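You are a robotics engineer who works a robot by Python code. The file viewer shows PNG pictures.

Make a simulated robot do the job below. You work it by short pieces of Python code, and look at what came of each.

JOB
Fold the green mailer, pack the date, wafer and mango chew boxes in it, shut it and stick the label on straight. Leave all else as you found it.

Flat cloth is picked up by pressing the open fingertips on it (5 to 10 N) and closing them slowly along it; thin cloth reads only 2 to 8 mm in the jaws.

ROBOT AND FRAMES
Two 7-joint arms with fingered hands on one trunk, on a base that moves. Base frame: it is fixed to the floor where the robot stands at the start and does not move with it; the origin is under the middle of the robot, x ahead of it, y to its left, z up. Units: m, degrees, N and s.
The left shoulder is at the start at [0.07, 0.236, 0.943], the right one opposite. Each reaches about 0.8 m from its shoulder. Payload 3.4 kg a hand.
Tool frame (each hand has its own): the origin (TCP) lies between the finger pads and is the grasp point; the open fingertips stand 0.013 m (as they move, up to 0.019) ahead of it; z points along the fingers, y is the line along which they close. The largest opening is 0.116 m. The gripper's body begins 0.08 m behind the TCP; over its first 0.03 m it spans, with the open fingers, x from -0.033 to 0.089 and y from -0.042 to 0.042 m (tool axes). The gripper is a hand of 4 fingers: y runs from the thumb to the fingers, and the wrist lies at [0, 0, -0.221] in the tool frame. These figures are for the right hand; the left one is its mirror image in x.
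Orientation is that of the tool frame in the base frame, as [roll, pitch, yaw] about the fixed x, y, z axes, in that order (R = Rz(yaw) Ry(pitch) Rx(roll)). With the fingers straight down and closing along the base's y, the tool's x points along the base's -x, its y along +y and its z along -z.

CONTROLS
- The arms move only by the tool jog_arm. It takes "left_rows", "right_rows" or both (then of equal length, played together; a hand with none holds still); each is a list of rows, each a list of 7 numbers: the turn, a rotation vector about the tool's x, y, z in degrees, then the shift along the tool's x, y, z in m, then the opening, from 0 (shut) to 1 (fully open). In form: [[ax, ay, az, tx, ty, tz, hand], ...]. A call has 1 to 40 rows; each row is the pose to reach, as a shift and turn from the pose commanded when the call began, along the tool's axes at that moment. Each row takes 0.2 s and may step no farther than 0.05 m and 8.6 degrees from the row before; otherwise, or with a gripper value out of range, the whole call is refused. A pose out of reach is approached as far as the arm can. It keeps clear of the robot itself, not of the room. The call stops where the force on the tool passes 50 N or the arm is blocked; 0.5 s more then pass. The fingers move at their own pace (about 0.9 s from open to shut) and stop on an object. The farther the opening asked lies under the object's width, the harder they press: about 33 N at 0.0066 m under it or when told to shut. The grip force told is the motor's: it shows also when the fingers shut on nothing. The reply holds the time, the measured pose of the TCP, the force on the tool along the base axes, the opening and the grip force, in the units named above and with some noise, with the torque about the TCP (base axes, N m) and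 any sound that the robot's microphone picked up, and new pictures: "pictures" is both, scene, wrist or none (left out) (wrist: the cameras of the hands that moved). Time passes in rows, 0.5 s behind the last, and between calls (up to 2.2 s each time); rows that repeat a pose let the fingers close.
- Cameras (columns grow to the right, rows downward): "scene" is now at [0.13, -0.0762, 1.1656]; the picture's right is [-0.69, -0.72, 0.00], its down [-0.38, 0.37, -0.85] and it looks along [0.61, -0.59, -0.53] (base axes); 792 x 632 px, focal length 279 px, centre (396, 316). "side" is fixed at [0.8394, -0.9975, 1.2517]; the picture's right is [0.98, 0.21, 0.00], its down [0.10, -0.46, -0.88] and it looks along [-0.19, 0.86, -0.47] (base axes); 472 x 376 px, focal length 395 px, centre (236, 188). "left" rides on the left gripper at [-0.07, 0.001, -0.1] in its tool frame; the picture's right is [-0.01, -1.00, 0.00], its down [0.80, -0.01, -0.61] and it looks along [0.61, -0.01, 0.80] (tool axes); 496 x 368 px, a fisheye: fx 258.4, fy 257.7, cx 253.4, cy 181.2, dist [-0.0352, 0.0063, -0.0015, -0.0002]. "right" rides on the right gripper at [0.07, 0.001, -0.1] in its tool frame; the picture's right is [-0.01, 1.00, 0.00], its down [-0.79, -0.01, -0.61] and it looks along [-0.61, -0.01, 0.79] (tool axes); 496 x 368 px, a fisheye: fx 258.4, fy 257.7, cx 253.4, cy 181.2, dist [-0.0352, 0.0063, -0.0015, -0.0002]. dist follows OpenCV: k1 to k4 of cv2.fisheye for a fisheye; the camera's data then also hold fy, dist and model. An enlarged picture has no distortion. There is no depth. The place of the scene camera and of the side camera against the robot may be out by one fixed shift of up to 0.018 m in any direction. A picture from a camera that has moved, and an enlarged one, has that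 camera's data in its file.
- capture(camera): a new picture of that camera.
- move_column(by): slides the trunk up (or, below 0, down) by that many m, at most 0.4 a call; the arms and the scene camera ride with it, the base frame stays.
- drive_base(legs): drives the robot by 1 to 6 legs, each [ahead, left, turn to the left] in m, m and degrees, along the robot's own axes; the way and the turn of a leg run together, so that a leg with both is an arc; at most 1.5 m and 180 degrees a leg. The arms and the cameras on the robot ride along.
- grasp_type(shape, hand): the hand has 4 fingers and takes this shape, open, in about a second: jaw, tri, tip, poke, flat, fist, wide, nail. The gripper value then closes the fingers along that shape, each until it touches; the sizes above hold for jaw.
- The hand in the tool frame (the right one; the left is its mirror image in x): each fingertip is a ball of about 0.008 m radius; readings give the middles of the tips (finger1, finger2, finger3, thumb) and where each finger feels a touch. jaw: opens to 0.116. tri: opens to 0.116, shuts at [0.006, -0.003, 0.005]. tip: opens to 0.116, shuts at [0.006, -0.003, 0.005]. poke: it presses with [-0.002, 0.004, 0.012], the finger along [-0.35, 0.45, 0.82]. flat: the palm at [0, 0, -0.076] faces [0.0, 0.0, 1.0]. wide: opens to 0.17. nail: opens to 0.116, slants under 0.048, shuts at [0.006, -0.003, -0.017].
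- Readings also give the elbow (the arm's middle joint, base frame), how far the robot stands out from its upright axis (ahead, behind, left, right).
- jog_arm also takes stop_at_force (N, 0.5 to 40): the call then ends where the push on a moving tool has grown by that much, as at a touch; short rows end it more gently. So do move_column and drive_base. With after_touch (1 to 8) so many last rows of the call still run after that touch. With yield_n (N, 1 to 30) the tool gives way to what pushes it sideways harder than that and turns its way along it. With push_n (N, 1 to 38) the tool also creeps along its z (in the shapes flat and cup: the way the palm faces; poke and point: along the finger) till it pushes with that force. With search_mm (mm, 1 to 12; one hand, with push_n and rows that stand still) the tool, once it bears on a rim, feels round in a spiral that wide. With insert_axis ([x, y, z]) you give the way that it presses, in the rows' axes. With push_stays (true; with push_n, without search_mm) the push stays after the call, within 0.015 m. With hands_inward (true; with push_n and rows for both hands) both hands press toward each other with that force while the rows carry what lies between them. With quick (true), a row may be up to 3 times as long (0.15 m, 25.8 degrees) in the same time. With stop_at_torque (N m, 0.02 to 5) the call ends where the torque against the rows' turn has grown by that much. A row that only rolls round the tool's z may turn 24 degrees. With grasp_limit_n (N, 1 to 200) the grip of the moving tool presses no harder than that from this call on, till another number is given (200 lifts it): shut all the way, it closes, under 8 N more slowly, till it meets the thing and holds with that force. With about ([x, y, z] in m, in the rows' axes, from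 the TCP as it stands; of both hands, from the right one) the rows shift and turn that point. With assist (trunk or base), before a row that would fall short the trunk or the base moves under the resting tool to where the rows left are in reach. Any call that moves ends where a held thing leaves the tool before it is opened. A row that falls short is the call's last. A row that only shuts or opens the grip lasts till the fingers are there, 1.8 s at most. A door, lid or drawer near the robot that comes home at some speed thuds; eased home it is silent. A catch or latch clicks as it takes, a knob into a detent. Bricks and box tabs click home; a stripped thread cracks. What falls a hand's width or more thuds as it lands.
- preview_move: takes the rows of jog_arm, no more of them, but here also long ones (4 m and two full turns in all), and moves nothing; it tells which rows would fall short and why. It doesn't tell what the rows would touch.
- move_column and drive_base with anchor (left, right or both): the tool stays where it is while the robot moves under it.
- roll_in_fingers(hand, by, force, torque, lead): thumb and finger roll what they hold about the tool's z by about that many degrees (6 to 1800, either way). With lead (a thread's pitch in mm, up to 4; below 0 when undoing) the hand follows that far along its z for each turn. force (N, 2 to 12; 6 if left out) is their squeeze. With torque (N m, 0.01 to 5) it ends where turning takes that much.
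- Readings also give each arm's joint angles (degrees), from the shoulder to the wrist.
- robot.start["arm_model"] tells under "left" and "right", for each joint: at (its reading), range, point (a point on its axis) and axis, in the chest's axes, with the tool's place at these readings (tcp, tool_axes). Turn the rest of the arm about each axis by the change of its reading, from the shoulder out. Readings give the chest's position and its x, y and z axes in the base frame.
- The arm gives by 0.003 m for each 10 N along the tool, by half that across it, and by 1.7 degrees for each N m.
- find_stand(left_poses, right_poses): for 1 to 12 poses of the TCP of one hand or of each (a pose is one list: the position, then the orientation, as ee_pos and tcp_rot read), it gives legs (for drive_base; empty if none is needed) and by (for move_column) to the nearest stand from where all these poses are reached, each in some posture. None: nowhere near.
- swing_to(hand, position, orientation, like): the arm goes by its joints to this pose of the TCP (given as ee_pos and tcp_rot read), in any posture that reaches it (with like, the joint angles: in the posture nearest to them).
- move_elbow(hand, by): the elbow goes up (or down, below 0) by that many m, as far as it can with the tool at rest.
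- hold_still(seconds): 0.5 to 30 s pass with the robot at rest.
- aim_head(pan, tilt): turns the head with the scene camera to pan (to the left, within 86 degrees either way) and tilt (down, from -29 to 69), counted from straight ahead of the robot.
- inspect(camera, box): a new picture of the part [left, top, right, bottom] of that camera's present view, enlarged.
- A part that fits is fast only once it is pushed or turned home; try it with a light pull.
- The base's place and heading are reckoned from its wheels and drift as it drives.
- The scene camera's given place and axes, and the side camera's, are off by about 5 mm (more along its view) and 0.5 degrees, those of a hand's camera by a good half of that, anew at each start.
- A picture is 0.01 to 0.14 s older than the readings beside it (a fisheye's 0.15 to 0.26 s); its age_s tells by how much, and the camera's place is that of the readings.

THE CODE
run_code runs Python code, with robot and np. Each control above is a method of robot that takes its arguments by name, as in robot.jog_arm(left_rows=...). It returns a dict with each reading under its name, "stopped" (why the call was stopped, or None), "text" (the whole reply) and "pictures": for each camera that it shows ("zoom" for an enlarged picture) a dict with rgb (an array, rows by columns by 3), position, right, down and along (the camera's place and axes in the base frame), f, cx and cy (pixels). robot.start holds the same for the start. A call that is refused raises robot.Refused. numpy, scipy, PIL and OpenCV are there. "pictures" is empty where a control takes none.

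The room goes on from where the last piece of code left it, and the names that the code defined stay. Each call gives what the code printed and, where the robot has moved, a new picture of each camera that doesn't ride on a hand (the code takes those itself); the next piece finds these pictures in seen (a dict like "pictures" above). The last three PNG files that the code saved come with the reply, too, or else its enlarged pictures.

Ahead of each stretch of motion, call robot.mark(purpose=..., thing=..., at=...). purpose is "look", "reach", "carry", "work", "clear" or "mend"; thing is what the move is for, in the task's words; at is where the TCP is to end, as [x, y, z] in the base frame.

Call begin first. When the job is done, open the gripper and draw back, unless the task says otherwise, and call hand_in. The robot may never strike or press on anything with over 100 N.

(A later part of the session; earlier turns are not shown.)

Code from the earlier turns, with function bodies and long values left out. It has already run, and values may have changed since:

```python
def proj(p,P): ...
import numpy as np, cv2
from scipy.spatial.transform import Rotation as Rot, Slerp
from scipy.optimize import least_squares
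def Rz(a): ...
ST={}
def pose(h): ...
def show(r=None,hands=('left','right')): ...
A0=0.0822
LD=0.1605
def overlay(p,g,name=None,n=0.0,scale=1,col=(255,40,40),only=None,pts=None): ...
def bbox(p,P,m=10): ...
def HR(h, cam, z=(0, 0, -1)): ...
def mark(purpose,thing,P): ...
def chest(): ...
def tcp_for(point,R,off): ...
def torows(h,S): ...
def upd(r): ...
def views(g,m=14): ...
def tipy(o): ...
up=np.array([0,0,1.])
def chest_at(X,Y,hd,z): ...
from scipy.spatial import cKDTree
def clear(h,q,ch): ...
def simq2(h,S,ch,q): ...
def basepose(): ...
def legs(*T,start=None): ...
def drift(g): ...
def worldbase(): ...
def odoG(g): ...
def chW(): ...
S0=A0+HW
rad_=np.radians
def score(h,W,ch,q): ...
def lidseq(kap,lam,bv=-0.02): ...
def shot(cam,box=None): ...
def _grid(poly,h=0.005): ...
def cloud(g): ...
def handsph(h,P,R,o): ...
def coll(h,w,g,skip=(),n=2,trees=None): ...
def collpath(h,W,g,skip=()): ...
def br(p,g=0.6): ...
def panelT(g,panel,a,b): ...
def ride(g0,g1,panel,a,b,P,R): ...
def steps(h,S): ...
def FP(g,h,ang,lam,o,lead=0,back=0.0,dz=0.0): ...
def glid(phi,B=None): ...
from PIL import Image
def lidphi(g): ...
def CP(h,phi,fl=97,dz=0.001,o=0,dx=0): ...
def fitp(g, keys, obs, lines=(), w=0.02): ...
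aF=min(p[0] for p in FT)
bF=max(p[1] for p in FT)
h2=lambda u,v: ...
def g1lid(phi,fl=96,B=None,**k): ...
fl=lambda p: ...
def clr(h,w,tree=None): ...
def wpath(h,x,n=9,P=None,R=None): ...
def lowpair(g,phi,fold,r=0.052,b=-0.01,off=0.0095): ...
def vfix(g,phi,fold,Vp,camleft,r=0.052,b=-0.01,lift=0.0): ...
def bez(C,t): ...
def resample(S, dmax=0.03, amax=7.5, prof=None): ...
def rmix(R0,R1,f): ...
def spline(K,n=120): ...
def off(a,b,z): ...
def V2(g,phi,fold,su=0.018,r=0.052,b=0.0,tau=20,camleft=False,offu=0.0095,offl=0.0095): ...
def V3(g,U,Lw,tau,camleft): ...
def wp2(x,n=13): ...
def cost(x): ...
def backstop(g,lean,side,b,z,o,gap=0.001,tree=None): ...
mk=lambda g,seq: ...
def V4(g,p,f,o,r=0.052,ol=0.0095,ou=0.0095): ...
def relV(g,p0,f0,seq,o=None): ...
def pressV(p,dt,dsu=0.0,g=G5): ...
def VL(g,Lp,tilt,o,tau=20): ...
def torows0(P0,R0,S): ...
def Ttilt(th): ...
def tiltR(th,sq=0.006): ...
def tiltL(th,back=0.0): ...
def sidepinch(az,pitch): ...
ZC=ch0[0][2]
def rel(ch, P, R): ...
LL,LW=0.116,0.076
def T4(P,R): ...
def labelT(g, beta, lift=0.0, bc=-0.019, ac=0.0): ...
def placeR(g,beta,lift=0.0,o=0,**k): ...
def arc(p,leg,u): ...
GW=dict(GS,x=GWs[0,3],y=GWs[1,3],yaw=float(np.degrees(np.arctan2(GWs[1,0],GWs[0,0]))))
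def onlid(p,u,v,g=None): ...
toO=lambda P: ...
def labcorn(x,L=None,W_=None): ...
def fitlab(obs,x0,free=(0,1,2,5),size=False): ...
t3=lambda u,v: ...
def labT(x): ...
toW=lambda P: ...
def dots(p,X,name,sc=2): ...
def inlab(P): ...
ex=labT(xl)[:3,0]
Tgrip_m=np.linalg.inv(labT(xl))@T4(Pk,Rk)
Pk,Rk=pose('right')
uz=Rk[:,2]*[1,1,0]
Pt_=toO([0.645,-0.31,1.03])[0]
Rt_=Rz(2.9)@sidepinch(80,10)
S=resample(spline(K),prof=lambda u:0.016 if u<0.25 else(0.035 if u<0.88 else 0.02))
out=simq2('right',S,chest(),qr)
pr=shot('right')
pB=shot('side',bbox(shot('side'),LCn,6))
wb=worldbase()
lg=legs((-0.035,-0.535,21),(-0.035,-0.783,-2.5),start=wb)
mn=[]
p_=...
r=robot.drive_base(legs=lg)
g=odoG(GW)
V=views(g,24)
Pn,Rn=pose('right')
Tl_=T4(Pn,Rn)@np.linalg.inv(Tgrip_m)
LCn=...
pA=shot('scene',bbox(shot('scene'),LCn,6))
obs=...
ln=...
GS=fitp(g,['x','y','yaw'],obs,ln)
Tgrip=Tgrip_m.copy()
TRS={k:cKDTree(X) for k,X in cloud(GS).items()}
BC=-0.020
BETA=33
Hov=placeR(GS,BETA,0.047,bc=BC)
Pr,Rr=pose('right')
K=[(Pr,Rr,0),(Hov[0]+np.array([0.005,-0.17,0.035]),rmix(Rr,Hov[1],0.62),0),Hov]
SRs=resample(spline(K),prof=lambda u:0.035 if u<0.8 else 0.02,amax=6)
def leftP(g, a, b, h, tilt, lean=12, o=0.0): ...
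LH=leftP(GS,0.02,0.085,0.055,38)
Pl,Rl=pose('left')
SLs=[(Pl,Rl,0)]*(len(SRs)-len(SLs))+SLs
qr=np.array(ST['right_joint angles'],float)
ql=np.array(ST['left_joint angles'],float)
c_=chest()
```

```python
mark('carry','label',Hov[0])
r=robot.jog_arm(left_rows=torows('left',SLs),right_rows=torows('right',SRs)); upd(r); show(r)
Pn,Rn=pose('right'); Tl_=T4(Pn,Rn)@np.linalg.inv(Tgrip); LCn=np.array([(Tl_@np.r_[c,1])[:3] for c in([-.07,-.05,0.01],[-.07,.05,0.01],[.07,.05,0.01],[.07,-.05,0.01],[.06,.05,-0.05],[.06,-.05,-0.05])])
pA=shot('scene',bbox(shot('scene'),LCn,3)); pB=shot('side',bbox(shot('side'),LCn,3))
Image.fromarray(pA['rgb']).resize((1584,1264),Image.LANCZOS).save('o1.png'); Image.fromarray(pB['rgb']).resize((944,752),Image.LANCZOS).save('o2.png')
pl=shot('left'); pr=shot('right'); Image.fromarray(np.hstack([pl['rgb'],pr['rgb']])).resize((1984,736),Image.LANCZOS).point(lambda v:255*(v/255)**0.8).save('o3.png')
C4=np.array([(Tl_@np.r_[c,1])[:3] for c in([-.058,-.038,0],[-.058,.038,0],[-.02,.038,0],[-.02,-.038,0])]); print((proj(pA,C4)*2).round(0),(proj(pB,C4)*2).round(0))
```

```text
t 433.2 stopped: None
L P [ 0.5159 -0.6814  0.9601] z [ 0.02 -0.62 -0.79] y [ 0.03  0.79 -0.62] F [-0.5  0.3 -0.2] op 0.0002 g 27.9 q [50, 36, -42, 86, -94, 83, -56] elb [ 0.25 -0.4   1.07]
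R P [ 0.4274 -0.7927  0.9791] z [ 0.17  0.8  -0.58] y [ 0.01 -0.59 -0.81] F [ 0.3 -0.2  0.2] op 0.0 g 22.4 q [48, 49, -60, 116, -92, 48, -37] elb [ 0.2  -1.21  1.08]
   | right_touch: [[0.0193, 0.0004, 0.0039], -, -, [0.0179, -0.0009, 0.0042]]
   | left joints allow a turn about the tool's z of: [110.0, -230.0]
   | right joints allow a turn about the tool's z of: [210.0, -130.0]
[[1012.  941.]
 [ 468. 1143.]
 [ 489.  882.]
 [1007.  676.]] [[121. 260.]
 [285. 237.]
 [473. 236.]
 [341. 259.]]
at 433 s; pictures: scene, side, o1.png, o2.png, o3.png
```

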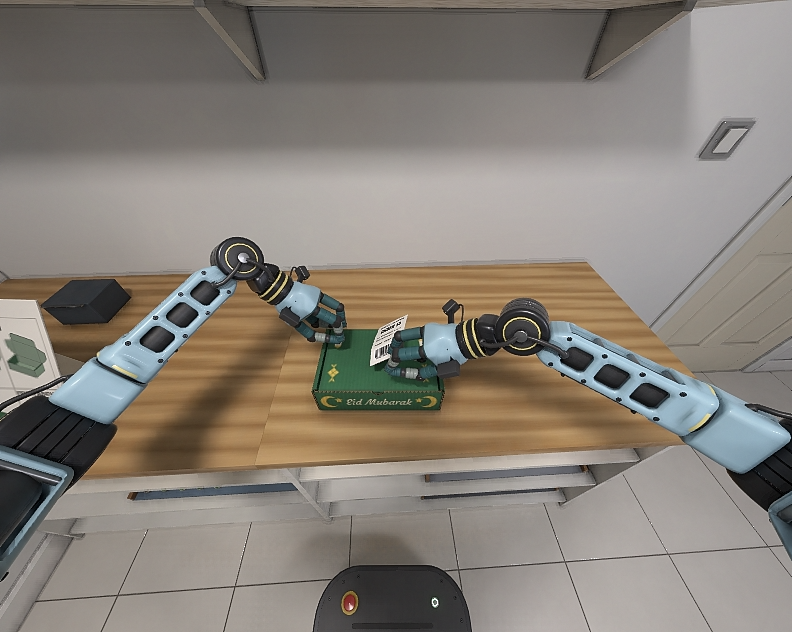

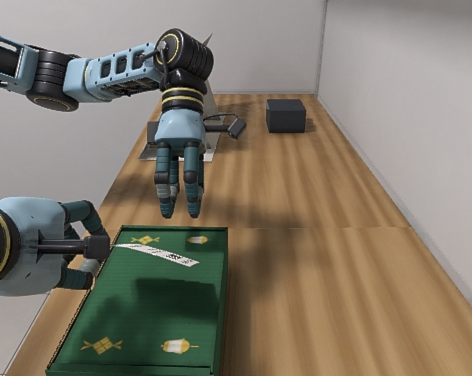

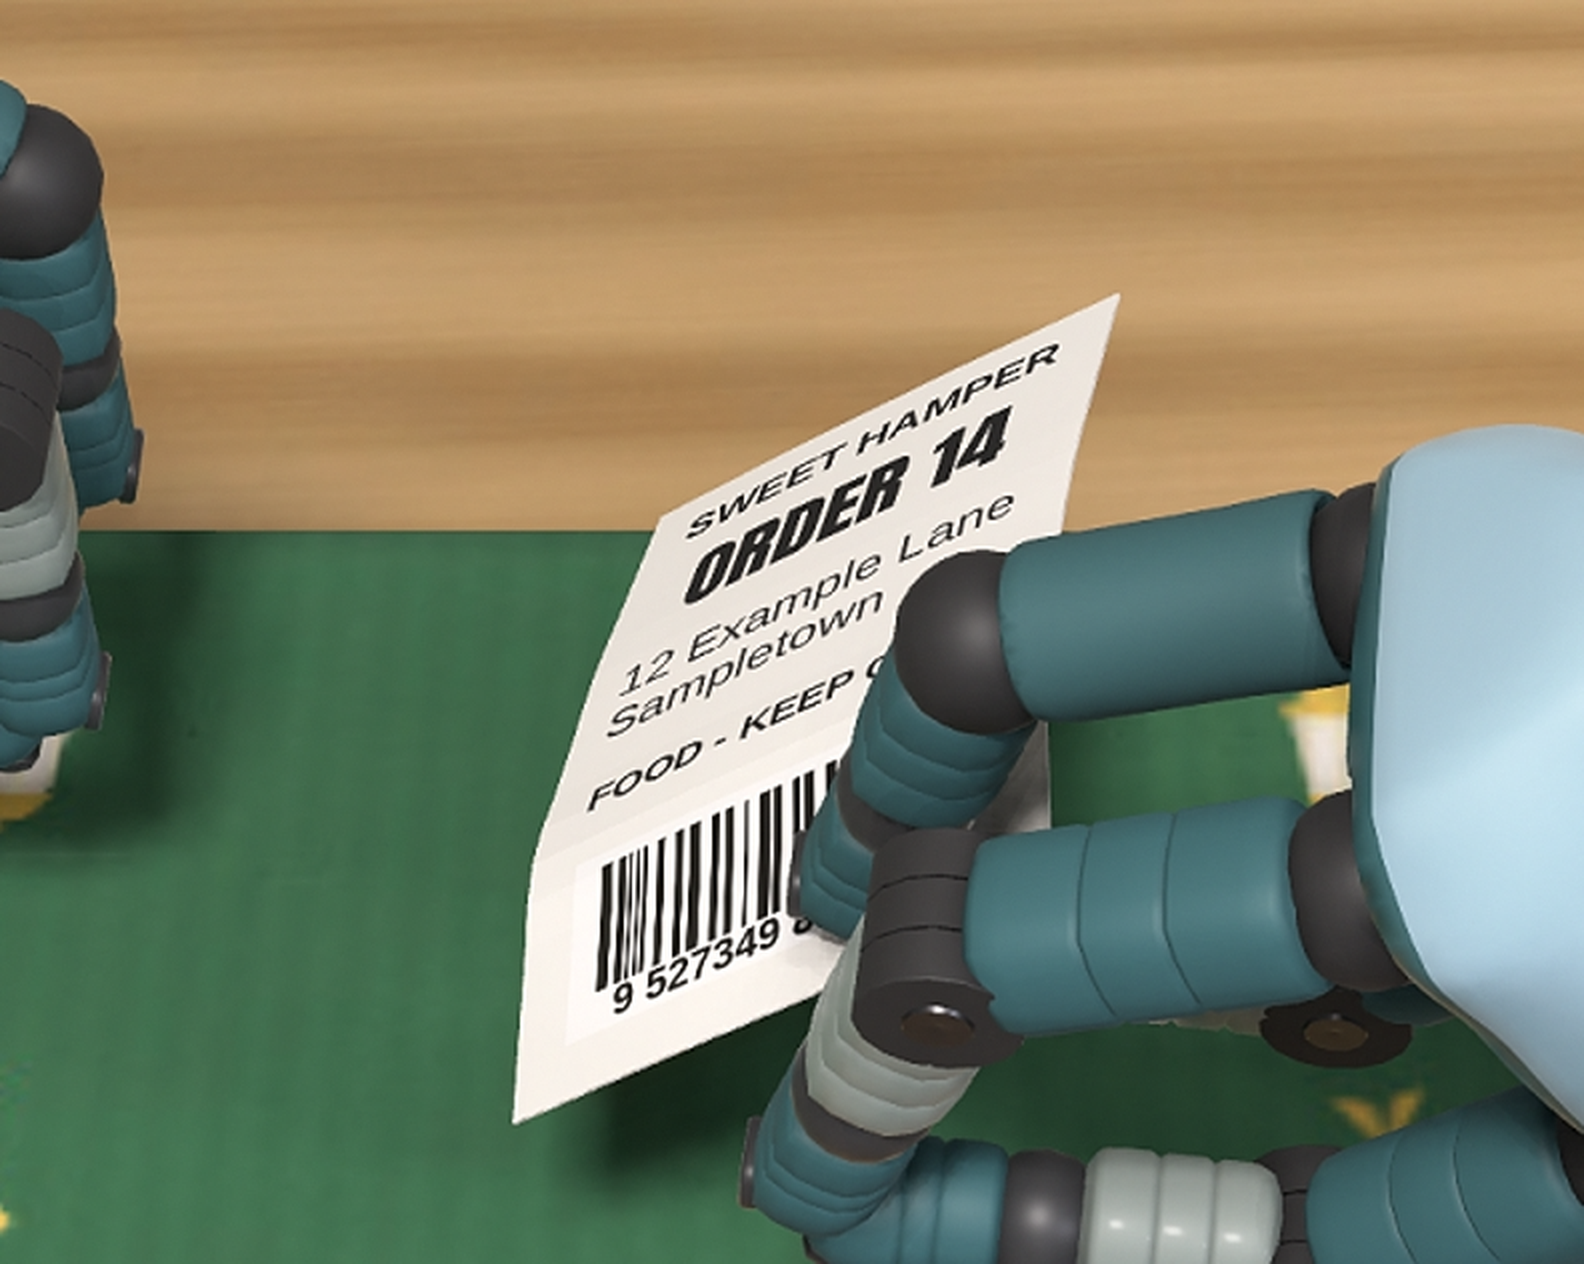

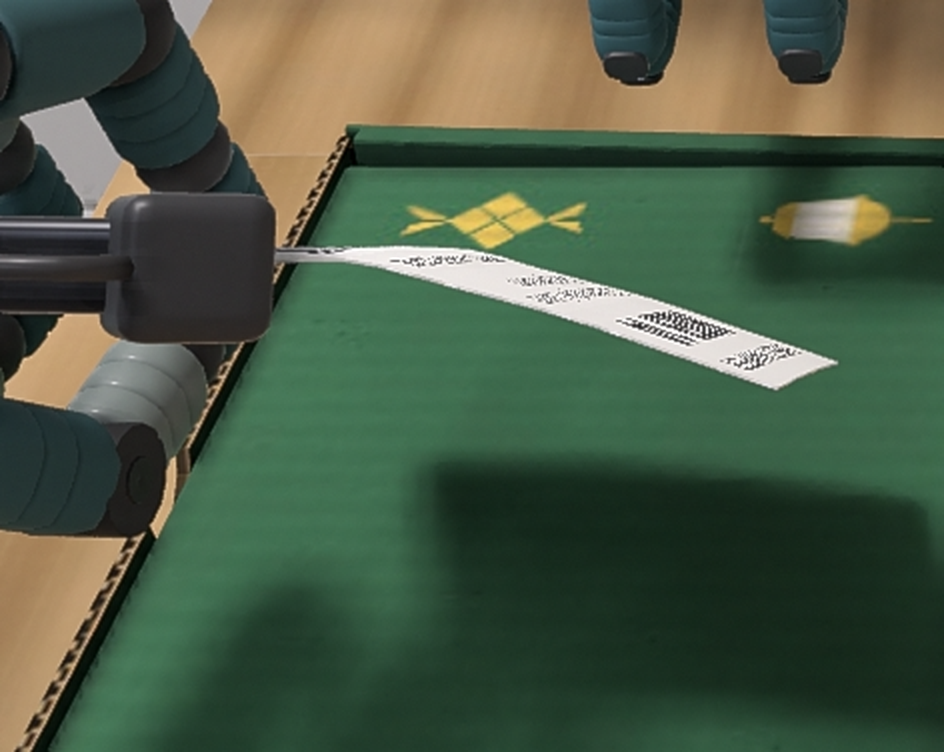

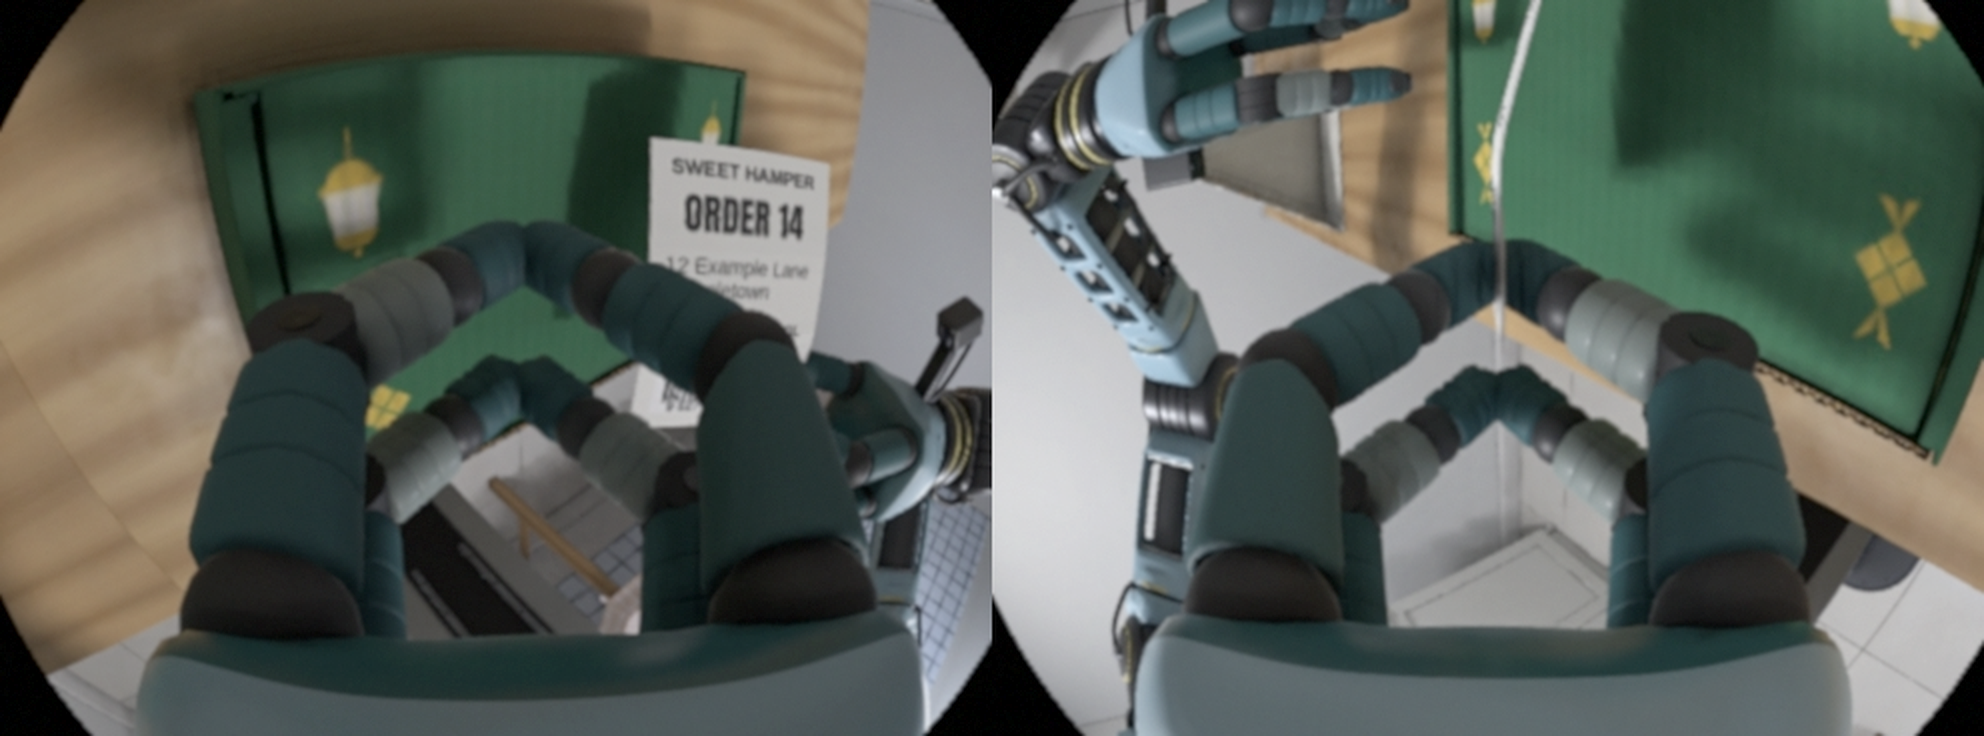

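```python
import inspect as _insp
pS=shot('scene'); pD=shot('side'); pL=shot('left'); pR=shot('right')
PRr,RRr=pose('right')[:2]
Tl=T4(PRr,RRr)@np.linalg.inv(Tgrip)
c=np.array([[-LL/2,-LW/2,0],[-LL/2,LW/2,0],[LL/2,LW/2,0],[LL/2,-LW/2,0]])
Cw=c@Tl[:3,:3].T+Tl[:3,3]
print(Cw.round(4))
print(proj(pS,Cw).round(0), proj(pD,Cw).round(0))
Image.fromarray(pA['rgb']).resize((pA['rgb'].shape[1]*2,pA['rgb'].shape[0]*2),Image.LANCZOS).save('a.png')
Image.fromarray(pB['rgb']).resize((pB['rgb'].shape[1]*2,pB['rgb'].shape[0]*2),Image.LANCZOS).save('b.png')
Image.fromarray(np.hstack([pL['rgb'],pR['rgb']])).resize((496*4,368*2),Image.LANCZOS).save('c.png')
print(pA['rgb'].shape,pB['rgb'].shape,pA['f'],pB['f'])
```

```text
[[ 0.4356 -0.8066  0.9861]
 [ 0.4377 -0.7428  0.9449]
 [ 0.5537 -0.7442  0.9487]
 [ 0.5515 -0.8081  0.9899]]
[[401. 355.]
 [367. 367.]
 [371. 322.]
 [400. 309.]] [[ 86. 246.]
 [112. 242.]
 [203. 242.]
 [193. 246.]]
(632, 792, 3) (376, 472, 3) 2234.0 1250.4
at 433 s; pictures: a.png, b.png, c.png
```

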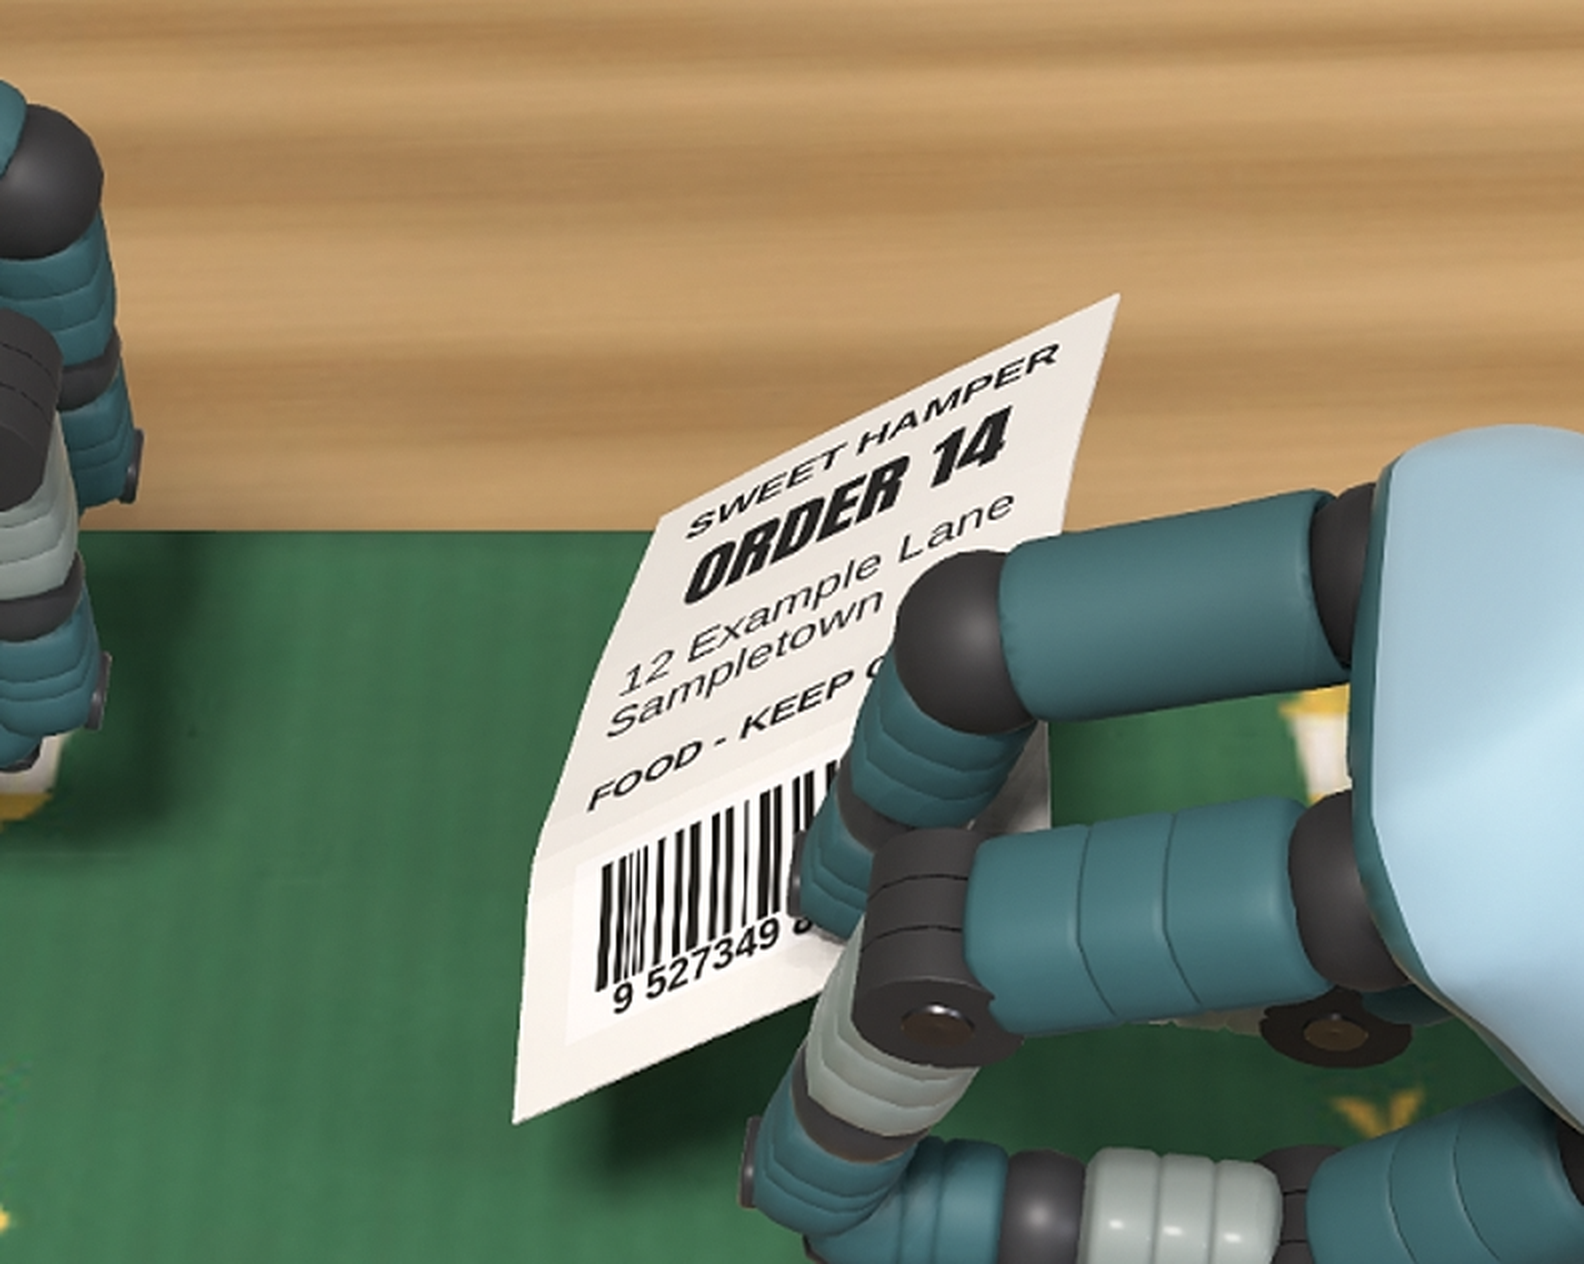

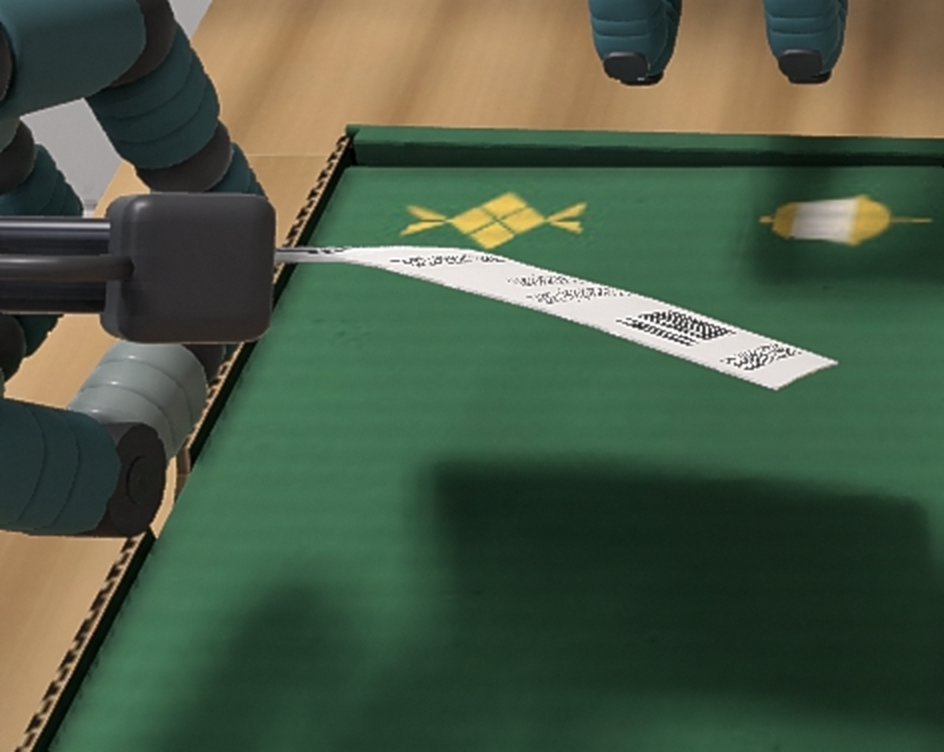

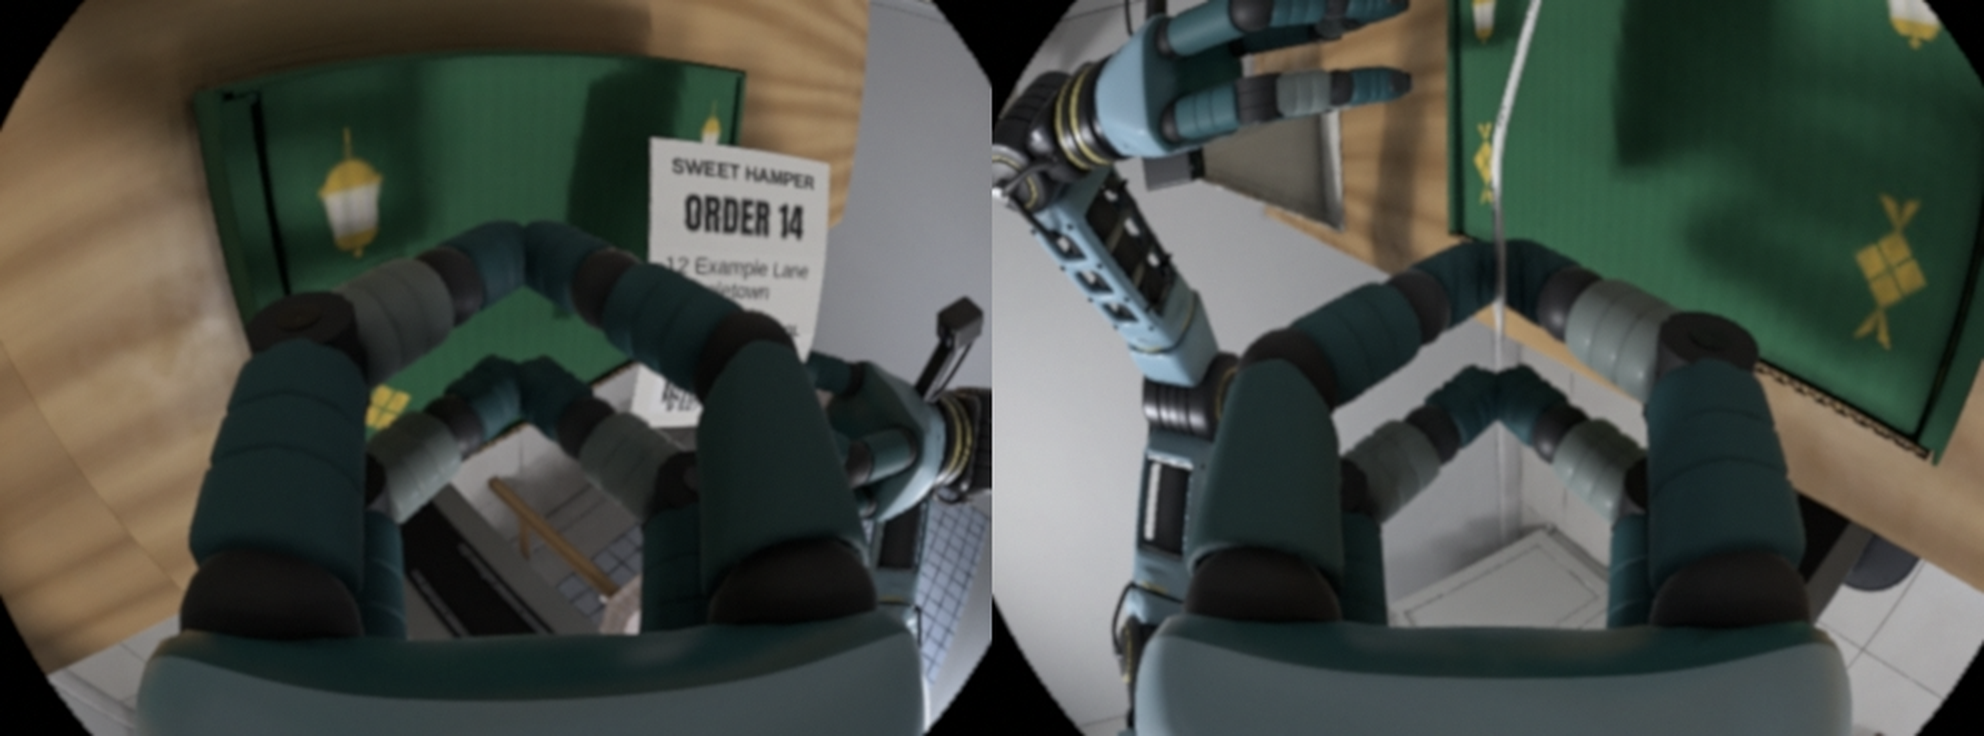

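```python
pLz=shot('left',[290,50,450,230])
pRz=shot('right',[170,0,340,200])
print(pLz['rgb'].shape,pLz['f'],pRz['rgb'].shape)
Image.fromarray(pLz['rgb']).resize((pLz['rgb'].shape[1]*3,pLz['rgb'].shape[0]*3),Image.LANCZOS).save('a.png')
Image.fromarray(pRz['rgb']).resize((pRz['rgb'].shape[1]*3,pRz['rgb'].shape[0]*3),Image.LANCZOS).save('b.png')
```

```text
(496, 496, 3) 489.9 (496, 496, 3)
at 433 s; pictures: a.png, b.png
```

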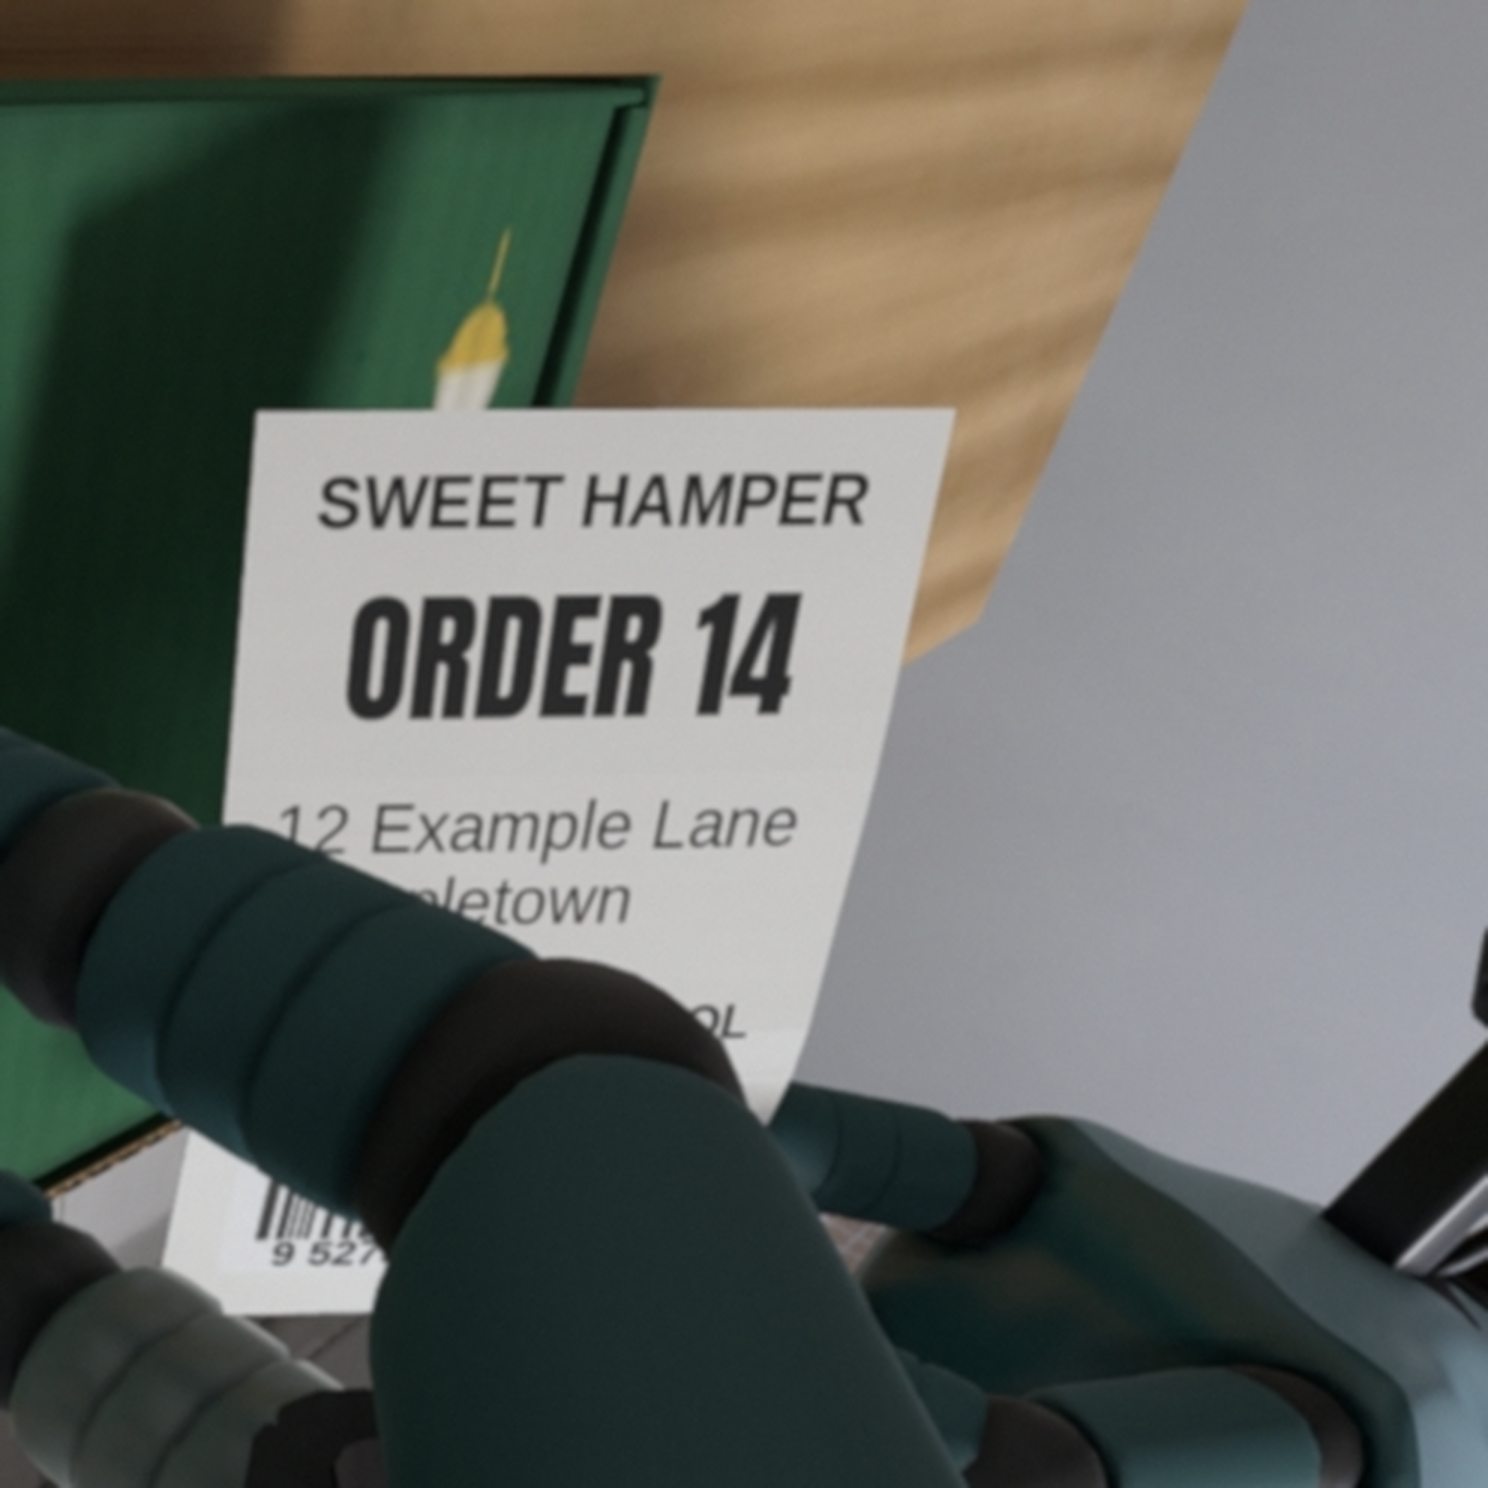

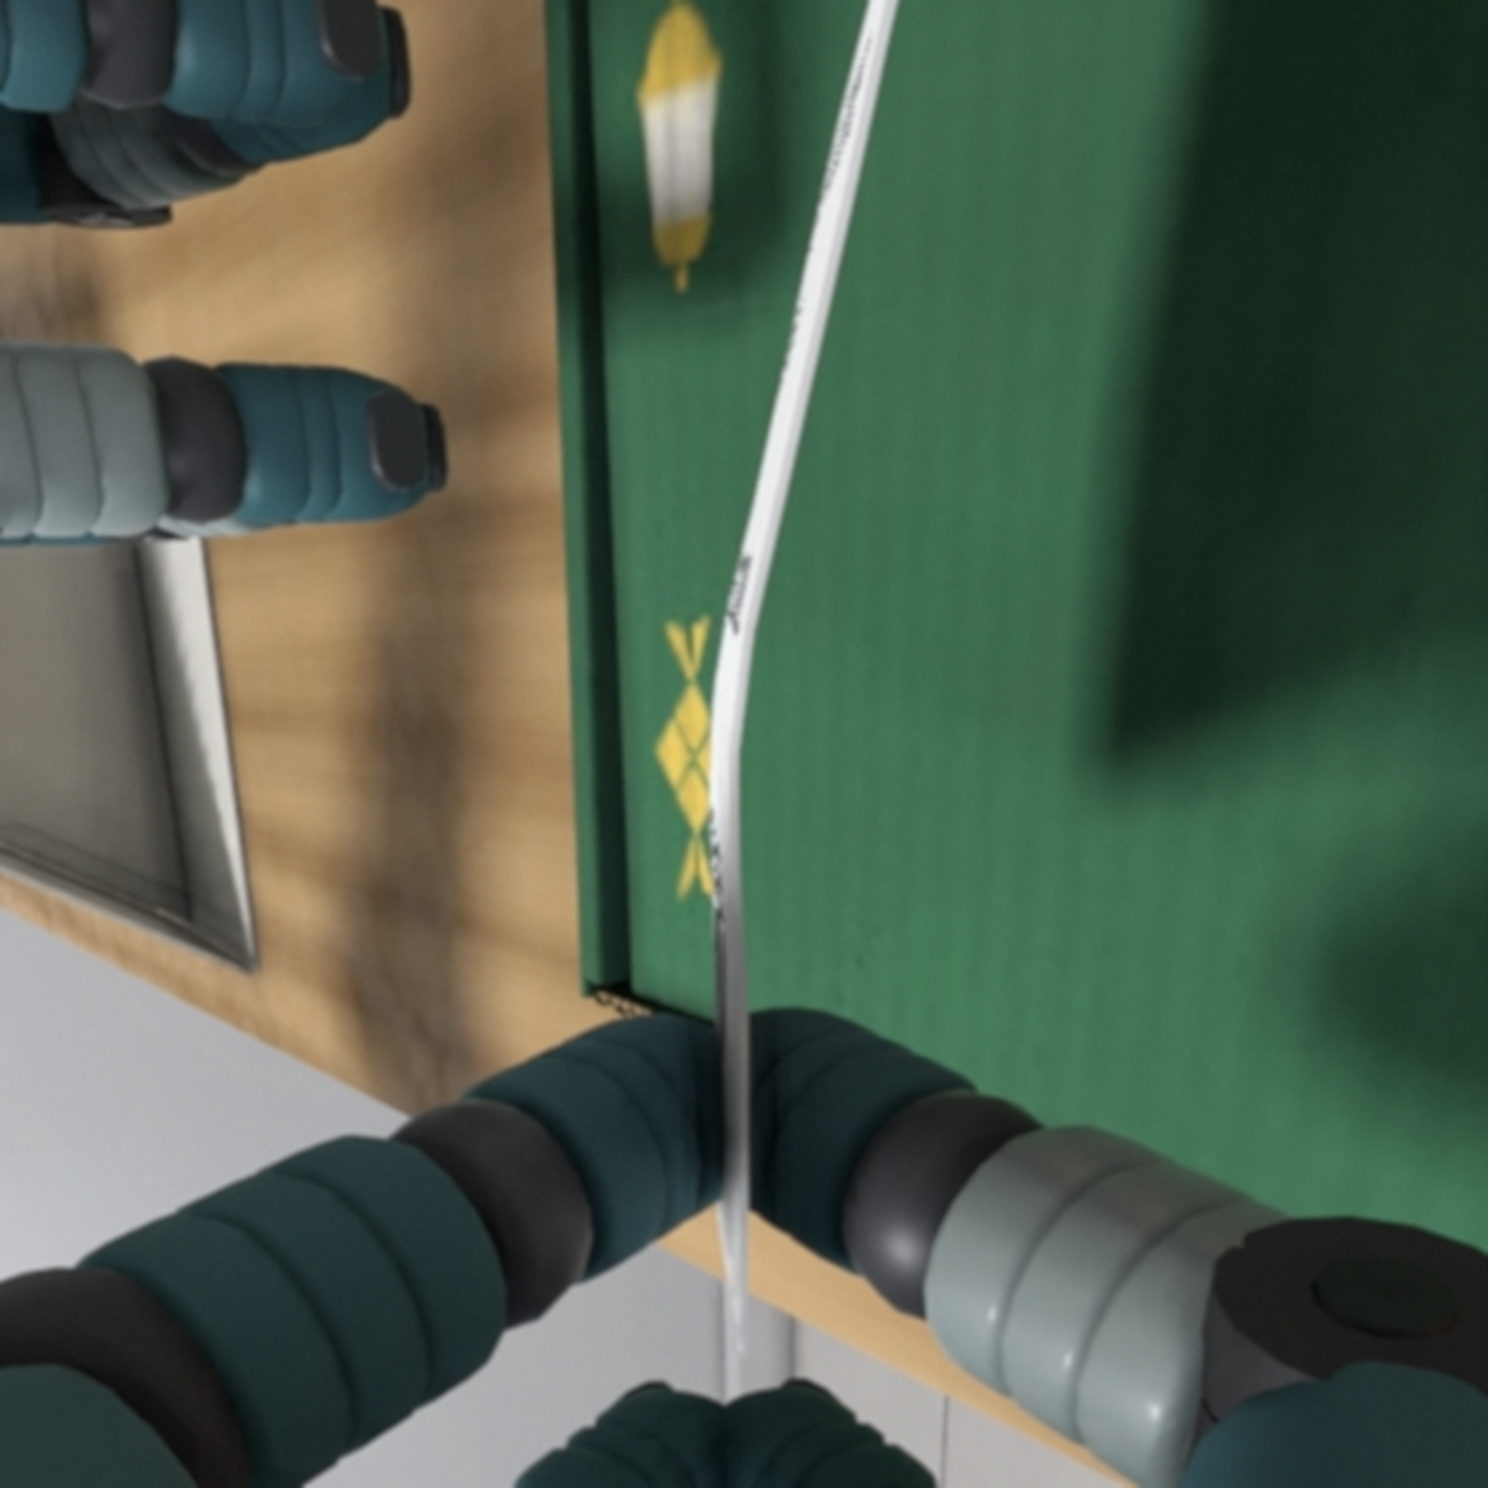

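```python
def lidframe(g):
    T=panelT(g,'lid',S0+LD/2,0); n=-T[:3,2]; ea=-T[:3,0]; eb=T[:3,1]; return T4(T[:3,3]+n*0.0015,np.stack([ea,eb,n],1))
TLd=lidframe(GS); print(TLd.round(4), np.linalg.det(TLd[:3,:3]))
def bentpts(x):
    R=Rot.from_euler('xyz',x[3:6],degrees=True).as_matrix(); s,ga=x[6],np.radians(x[7])
    def P(u,v):
        d=u+LL/2
        q=np.array([u,v,0]) if d<=s else np.array([-LL/2+s+(d-s)*np.cos(ga),v,-(d-s)*np.sin(ga)])
        return x[:3]+R@q
    return P
h3=lambda u,v:(u/3,v/3)
obsb=[(pA,0,(-LL/2,LW/2),h2(514,1123),1),(pA,0,(LL/2,LW/2),h2(660,516),1),(pA,0,(LL/2,-LW/2),h2(1120,293),1),(pA,0,('s',LW/2),h2(535,855),0.3),
      (pB,1,(LL/2,-LW/2),h2(777,389),1),(pB,1,(LL/2,LW/2),h2(837,363),1),(pB,1,('s',-LW/2),h2(345,263),0.3),(pB,1,('s',LW/2),h2(465,247),0.2),
      (pLz,2,(LL/2,LW/2),h3(257,410),1),(pLz,2,(LL/2,-LW/2),h3(956,407),1),(pLz,2,(-LL/2,LW/2),h3(152,1316),0.4),(pLz,2,('s',-LW/2),h3(800,1060),0.2)]
lm=[(pB,1,(-0.0385,0.0957),h2(500,220)),(pB,1,(0.025,0.0957),h2(760,219)),(pRz,3,(-0.0385,0.0957),h3(692,757)),(pRz,3,(0.025,0.0957),h3(682,292))]
Tl0=T4(PRr,RRr)@np.linalg.inv(Tgrip)
x0=np.r_[Tl0[:3,3],Rot.from_matrix(Tl0[:3,:3]).as_euler('xyz',degrees=True),0.038,22,np.zeros(12)]
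def res(x):
    P=bentpts(x); r=[]; dc=x[8:].reshape(4,3)
    for p,ci,(u,v),uv,w in obsb:
        if u=='s': u=-LL/2+x[6]
        X=P(u,v); r+=list(w*(proj(p,X-dc[ci])[0]-np.array(uv))*np.linalg.norm(X-p['position'])/p['f']*1000/0.4)
    for p,ci,(a,b),uv in lm:
        X=(TLd@np.array([a,b,0,1]))[:3]; r+=list((proj(p,X-dc[ci])[0]-np.array(uv))*np.linalg.norm(X-p['position'])/p['f']*1000/0.8)
    r+=list(dc[0]/0.001)+list(dc[1]/0.005)+list(dc[2]/0.004)+list(dc[3]/0.004)
    # pinch lies in the first plate
    R=Rot.from_euler('xyz',x[3:6],degrees=True).as_matrix(); pin=PRr+RRr@np.array([0.019,0,0.005])
    r.append((pin-x[:3])@R[:,2]/0.003)
    return np.array(r)
s=least_squares(res,x0,x_scale=[.001]*3+[1]*3+[.001,1]+[.001]*12)
xb=s.x; print(xb[:8].round(4)); print(x0[:8].round(4)); print(xb[8:].reshape(4,3).round(4)); print(s.fun.round(1))
Tlab=labT(xb); Tg2=np.linalg.inv(Tlab)@T4(PRr,RRr); print(Tg2.round(4))
print('in lid frame',(np.linalg.inv(TLd)@Tlab).round(4), Rot.from_matrix((np.linalg.inv(TLd)@Tlab)[:3,:3]).as_euler('xyz',degrees=True))
P=bentpts(xb)
for u,v in [(-LL/2,LW/2),(-LL/2+xb[6],LW/2),(LL/2,LW/2),(LL/2,-LW/2),(-LL/2,-LW/2)]:
    print((np.linalg.inv(TLd)@np.r_[P(u,v),1])[:3].round(4))
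```

```text
[[ 0.9994  0.0118 -0.0314  0.4965]
 [-0.0118  0.9999  0.0004 -0.7638]
 [ 0.0314  0.      0.9995  0.8981]
 [ 0.      0.      0.      1.    ]] 0.9999999999999999
[  0.4961  -0.7803   0.9697 -35.425   -0.1231  -1.2142   0.0403  15.1671]
[  0.4946  -0.7754   0.9674 -32.8609  -1.8605  -0.7215   0.038   22.    ]
[[ 0.0003  0.0001  0.0005]
 [ 0.0021 -0.0014  0.0017]
 [ 0.0016  0.0012 -0.0033]
 [ 0.0017 -0.0029  0.0026]]
[-0.1  0.8  0.6 -0.9 -0.7 -0.2  0.2  0.2 -0.7  0.1  0.3  0.2  0.2 -1.   0.9  0.3  0.5  0.5 -0.6 -1.   0.4  1.1 -0.3  0.8 -0.9 -0.2  1.2 -0.   0.3  0.7 -0.3 -0.6  0.3  0.1  0.5  0.4 -0.3  0.3  0.4
  0.3 -0.8  0.4 -0.7  0.7  0. ]
[[ 0.9889  0.0225  0.1471 -0.0684]
 [-0.147  -0.0071  0.9891 -0.0168]
 [ 0.0233 -0.9997 -0.0037 -0.0003]
 [ 0.      0.      0.      1.    ]]
in lid frame [[ 0.9995 -0.0093  0.0293  0.002 ]
 [-0.0094  0.8148  0.5796 -0.0165]
 [-0.0293 -0.5796  0.8144  0.0716]
 [ 0.      0.      0.      1.    ]] [-35.442    1.6768  -0.5408]
[-0.0563  0.015   0.0513]
[-0.0161  0.0146  0.0501]
[0.0564 0.0024 0.0318]
[ 0.0571 -0.0595  0.0759]
[-0.0556 -0.0469  0.0954]
at 433 s; pictures: none, as the robot has not moved
```

```python
Tgrip0=Tgrip.copy(); Tgrip=Tg2.copy()
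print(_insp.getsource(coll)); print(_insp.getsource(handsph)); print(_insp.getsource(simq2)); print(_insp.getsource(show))
for be in (33,35,36,38):
    for o in (0,0.08,0.15):
        w=placeR(GS,be,0,o,bc=BC); print(be,o,coll('right',w,GS,trees=TRS))
for ti in (38,42,46):
    for h in (0.013,0.006):
        w=leftP(GS,-0.008,0.012,h,ti); print(ti,h,coll('left',w,GS,trees=TRS,n=3))
```

```text
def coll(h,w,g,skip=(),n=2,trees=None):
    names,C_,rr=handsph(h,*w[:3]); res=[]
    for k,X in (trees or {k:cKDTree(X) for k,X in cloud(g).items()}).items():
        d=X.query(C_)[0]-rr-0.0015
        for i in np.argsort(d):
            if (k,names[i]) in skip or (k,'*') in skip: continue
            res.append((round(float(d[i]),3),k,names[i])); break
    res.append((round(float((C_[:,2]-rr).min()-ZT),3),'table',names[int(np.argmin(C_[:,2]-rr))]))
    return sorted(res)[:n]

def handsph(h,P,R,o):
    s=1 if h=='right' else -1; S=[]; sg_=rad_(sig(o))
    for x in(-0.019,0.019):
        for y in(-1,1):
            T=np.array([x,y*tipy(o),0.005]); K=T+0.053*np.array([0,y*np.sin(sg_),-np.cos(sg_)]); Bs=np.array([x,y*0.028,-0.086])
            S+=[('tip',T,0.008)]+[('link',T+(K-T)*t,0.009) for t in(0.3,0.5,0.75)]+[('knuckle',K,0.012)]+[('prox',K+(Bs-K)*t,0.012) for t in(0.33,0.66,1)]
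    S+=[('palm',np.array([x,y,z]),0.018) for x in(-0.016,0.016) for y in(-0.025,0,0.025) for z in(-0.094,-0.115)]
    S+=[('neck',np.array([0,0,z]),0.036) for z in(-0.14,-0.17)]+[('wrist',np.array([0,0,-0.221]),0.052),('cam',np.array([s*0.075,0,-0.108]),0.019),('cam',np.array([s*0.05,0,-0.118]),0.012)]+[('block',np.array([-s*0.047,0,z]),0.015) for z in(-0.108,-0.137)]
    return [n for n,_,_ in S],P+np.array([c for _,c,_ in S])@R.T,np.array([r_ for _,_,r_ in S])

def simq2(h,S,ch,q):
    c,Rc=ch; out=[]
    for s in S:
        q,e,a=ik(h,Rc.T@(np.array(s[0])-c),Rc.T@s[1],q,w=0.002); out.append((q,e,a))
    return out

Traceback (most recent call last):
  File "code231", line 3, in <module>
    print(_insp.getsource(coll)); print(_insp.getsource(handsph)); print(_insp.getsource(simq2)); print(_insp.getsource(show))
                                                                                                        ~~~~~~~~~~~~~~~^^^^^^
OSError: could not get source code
at 433 s; pictures: none, as the robot has not moved
```

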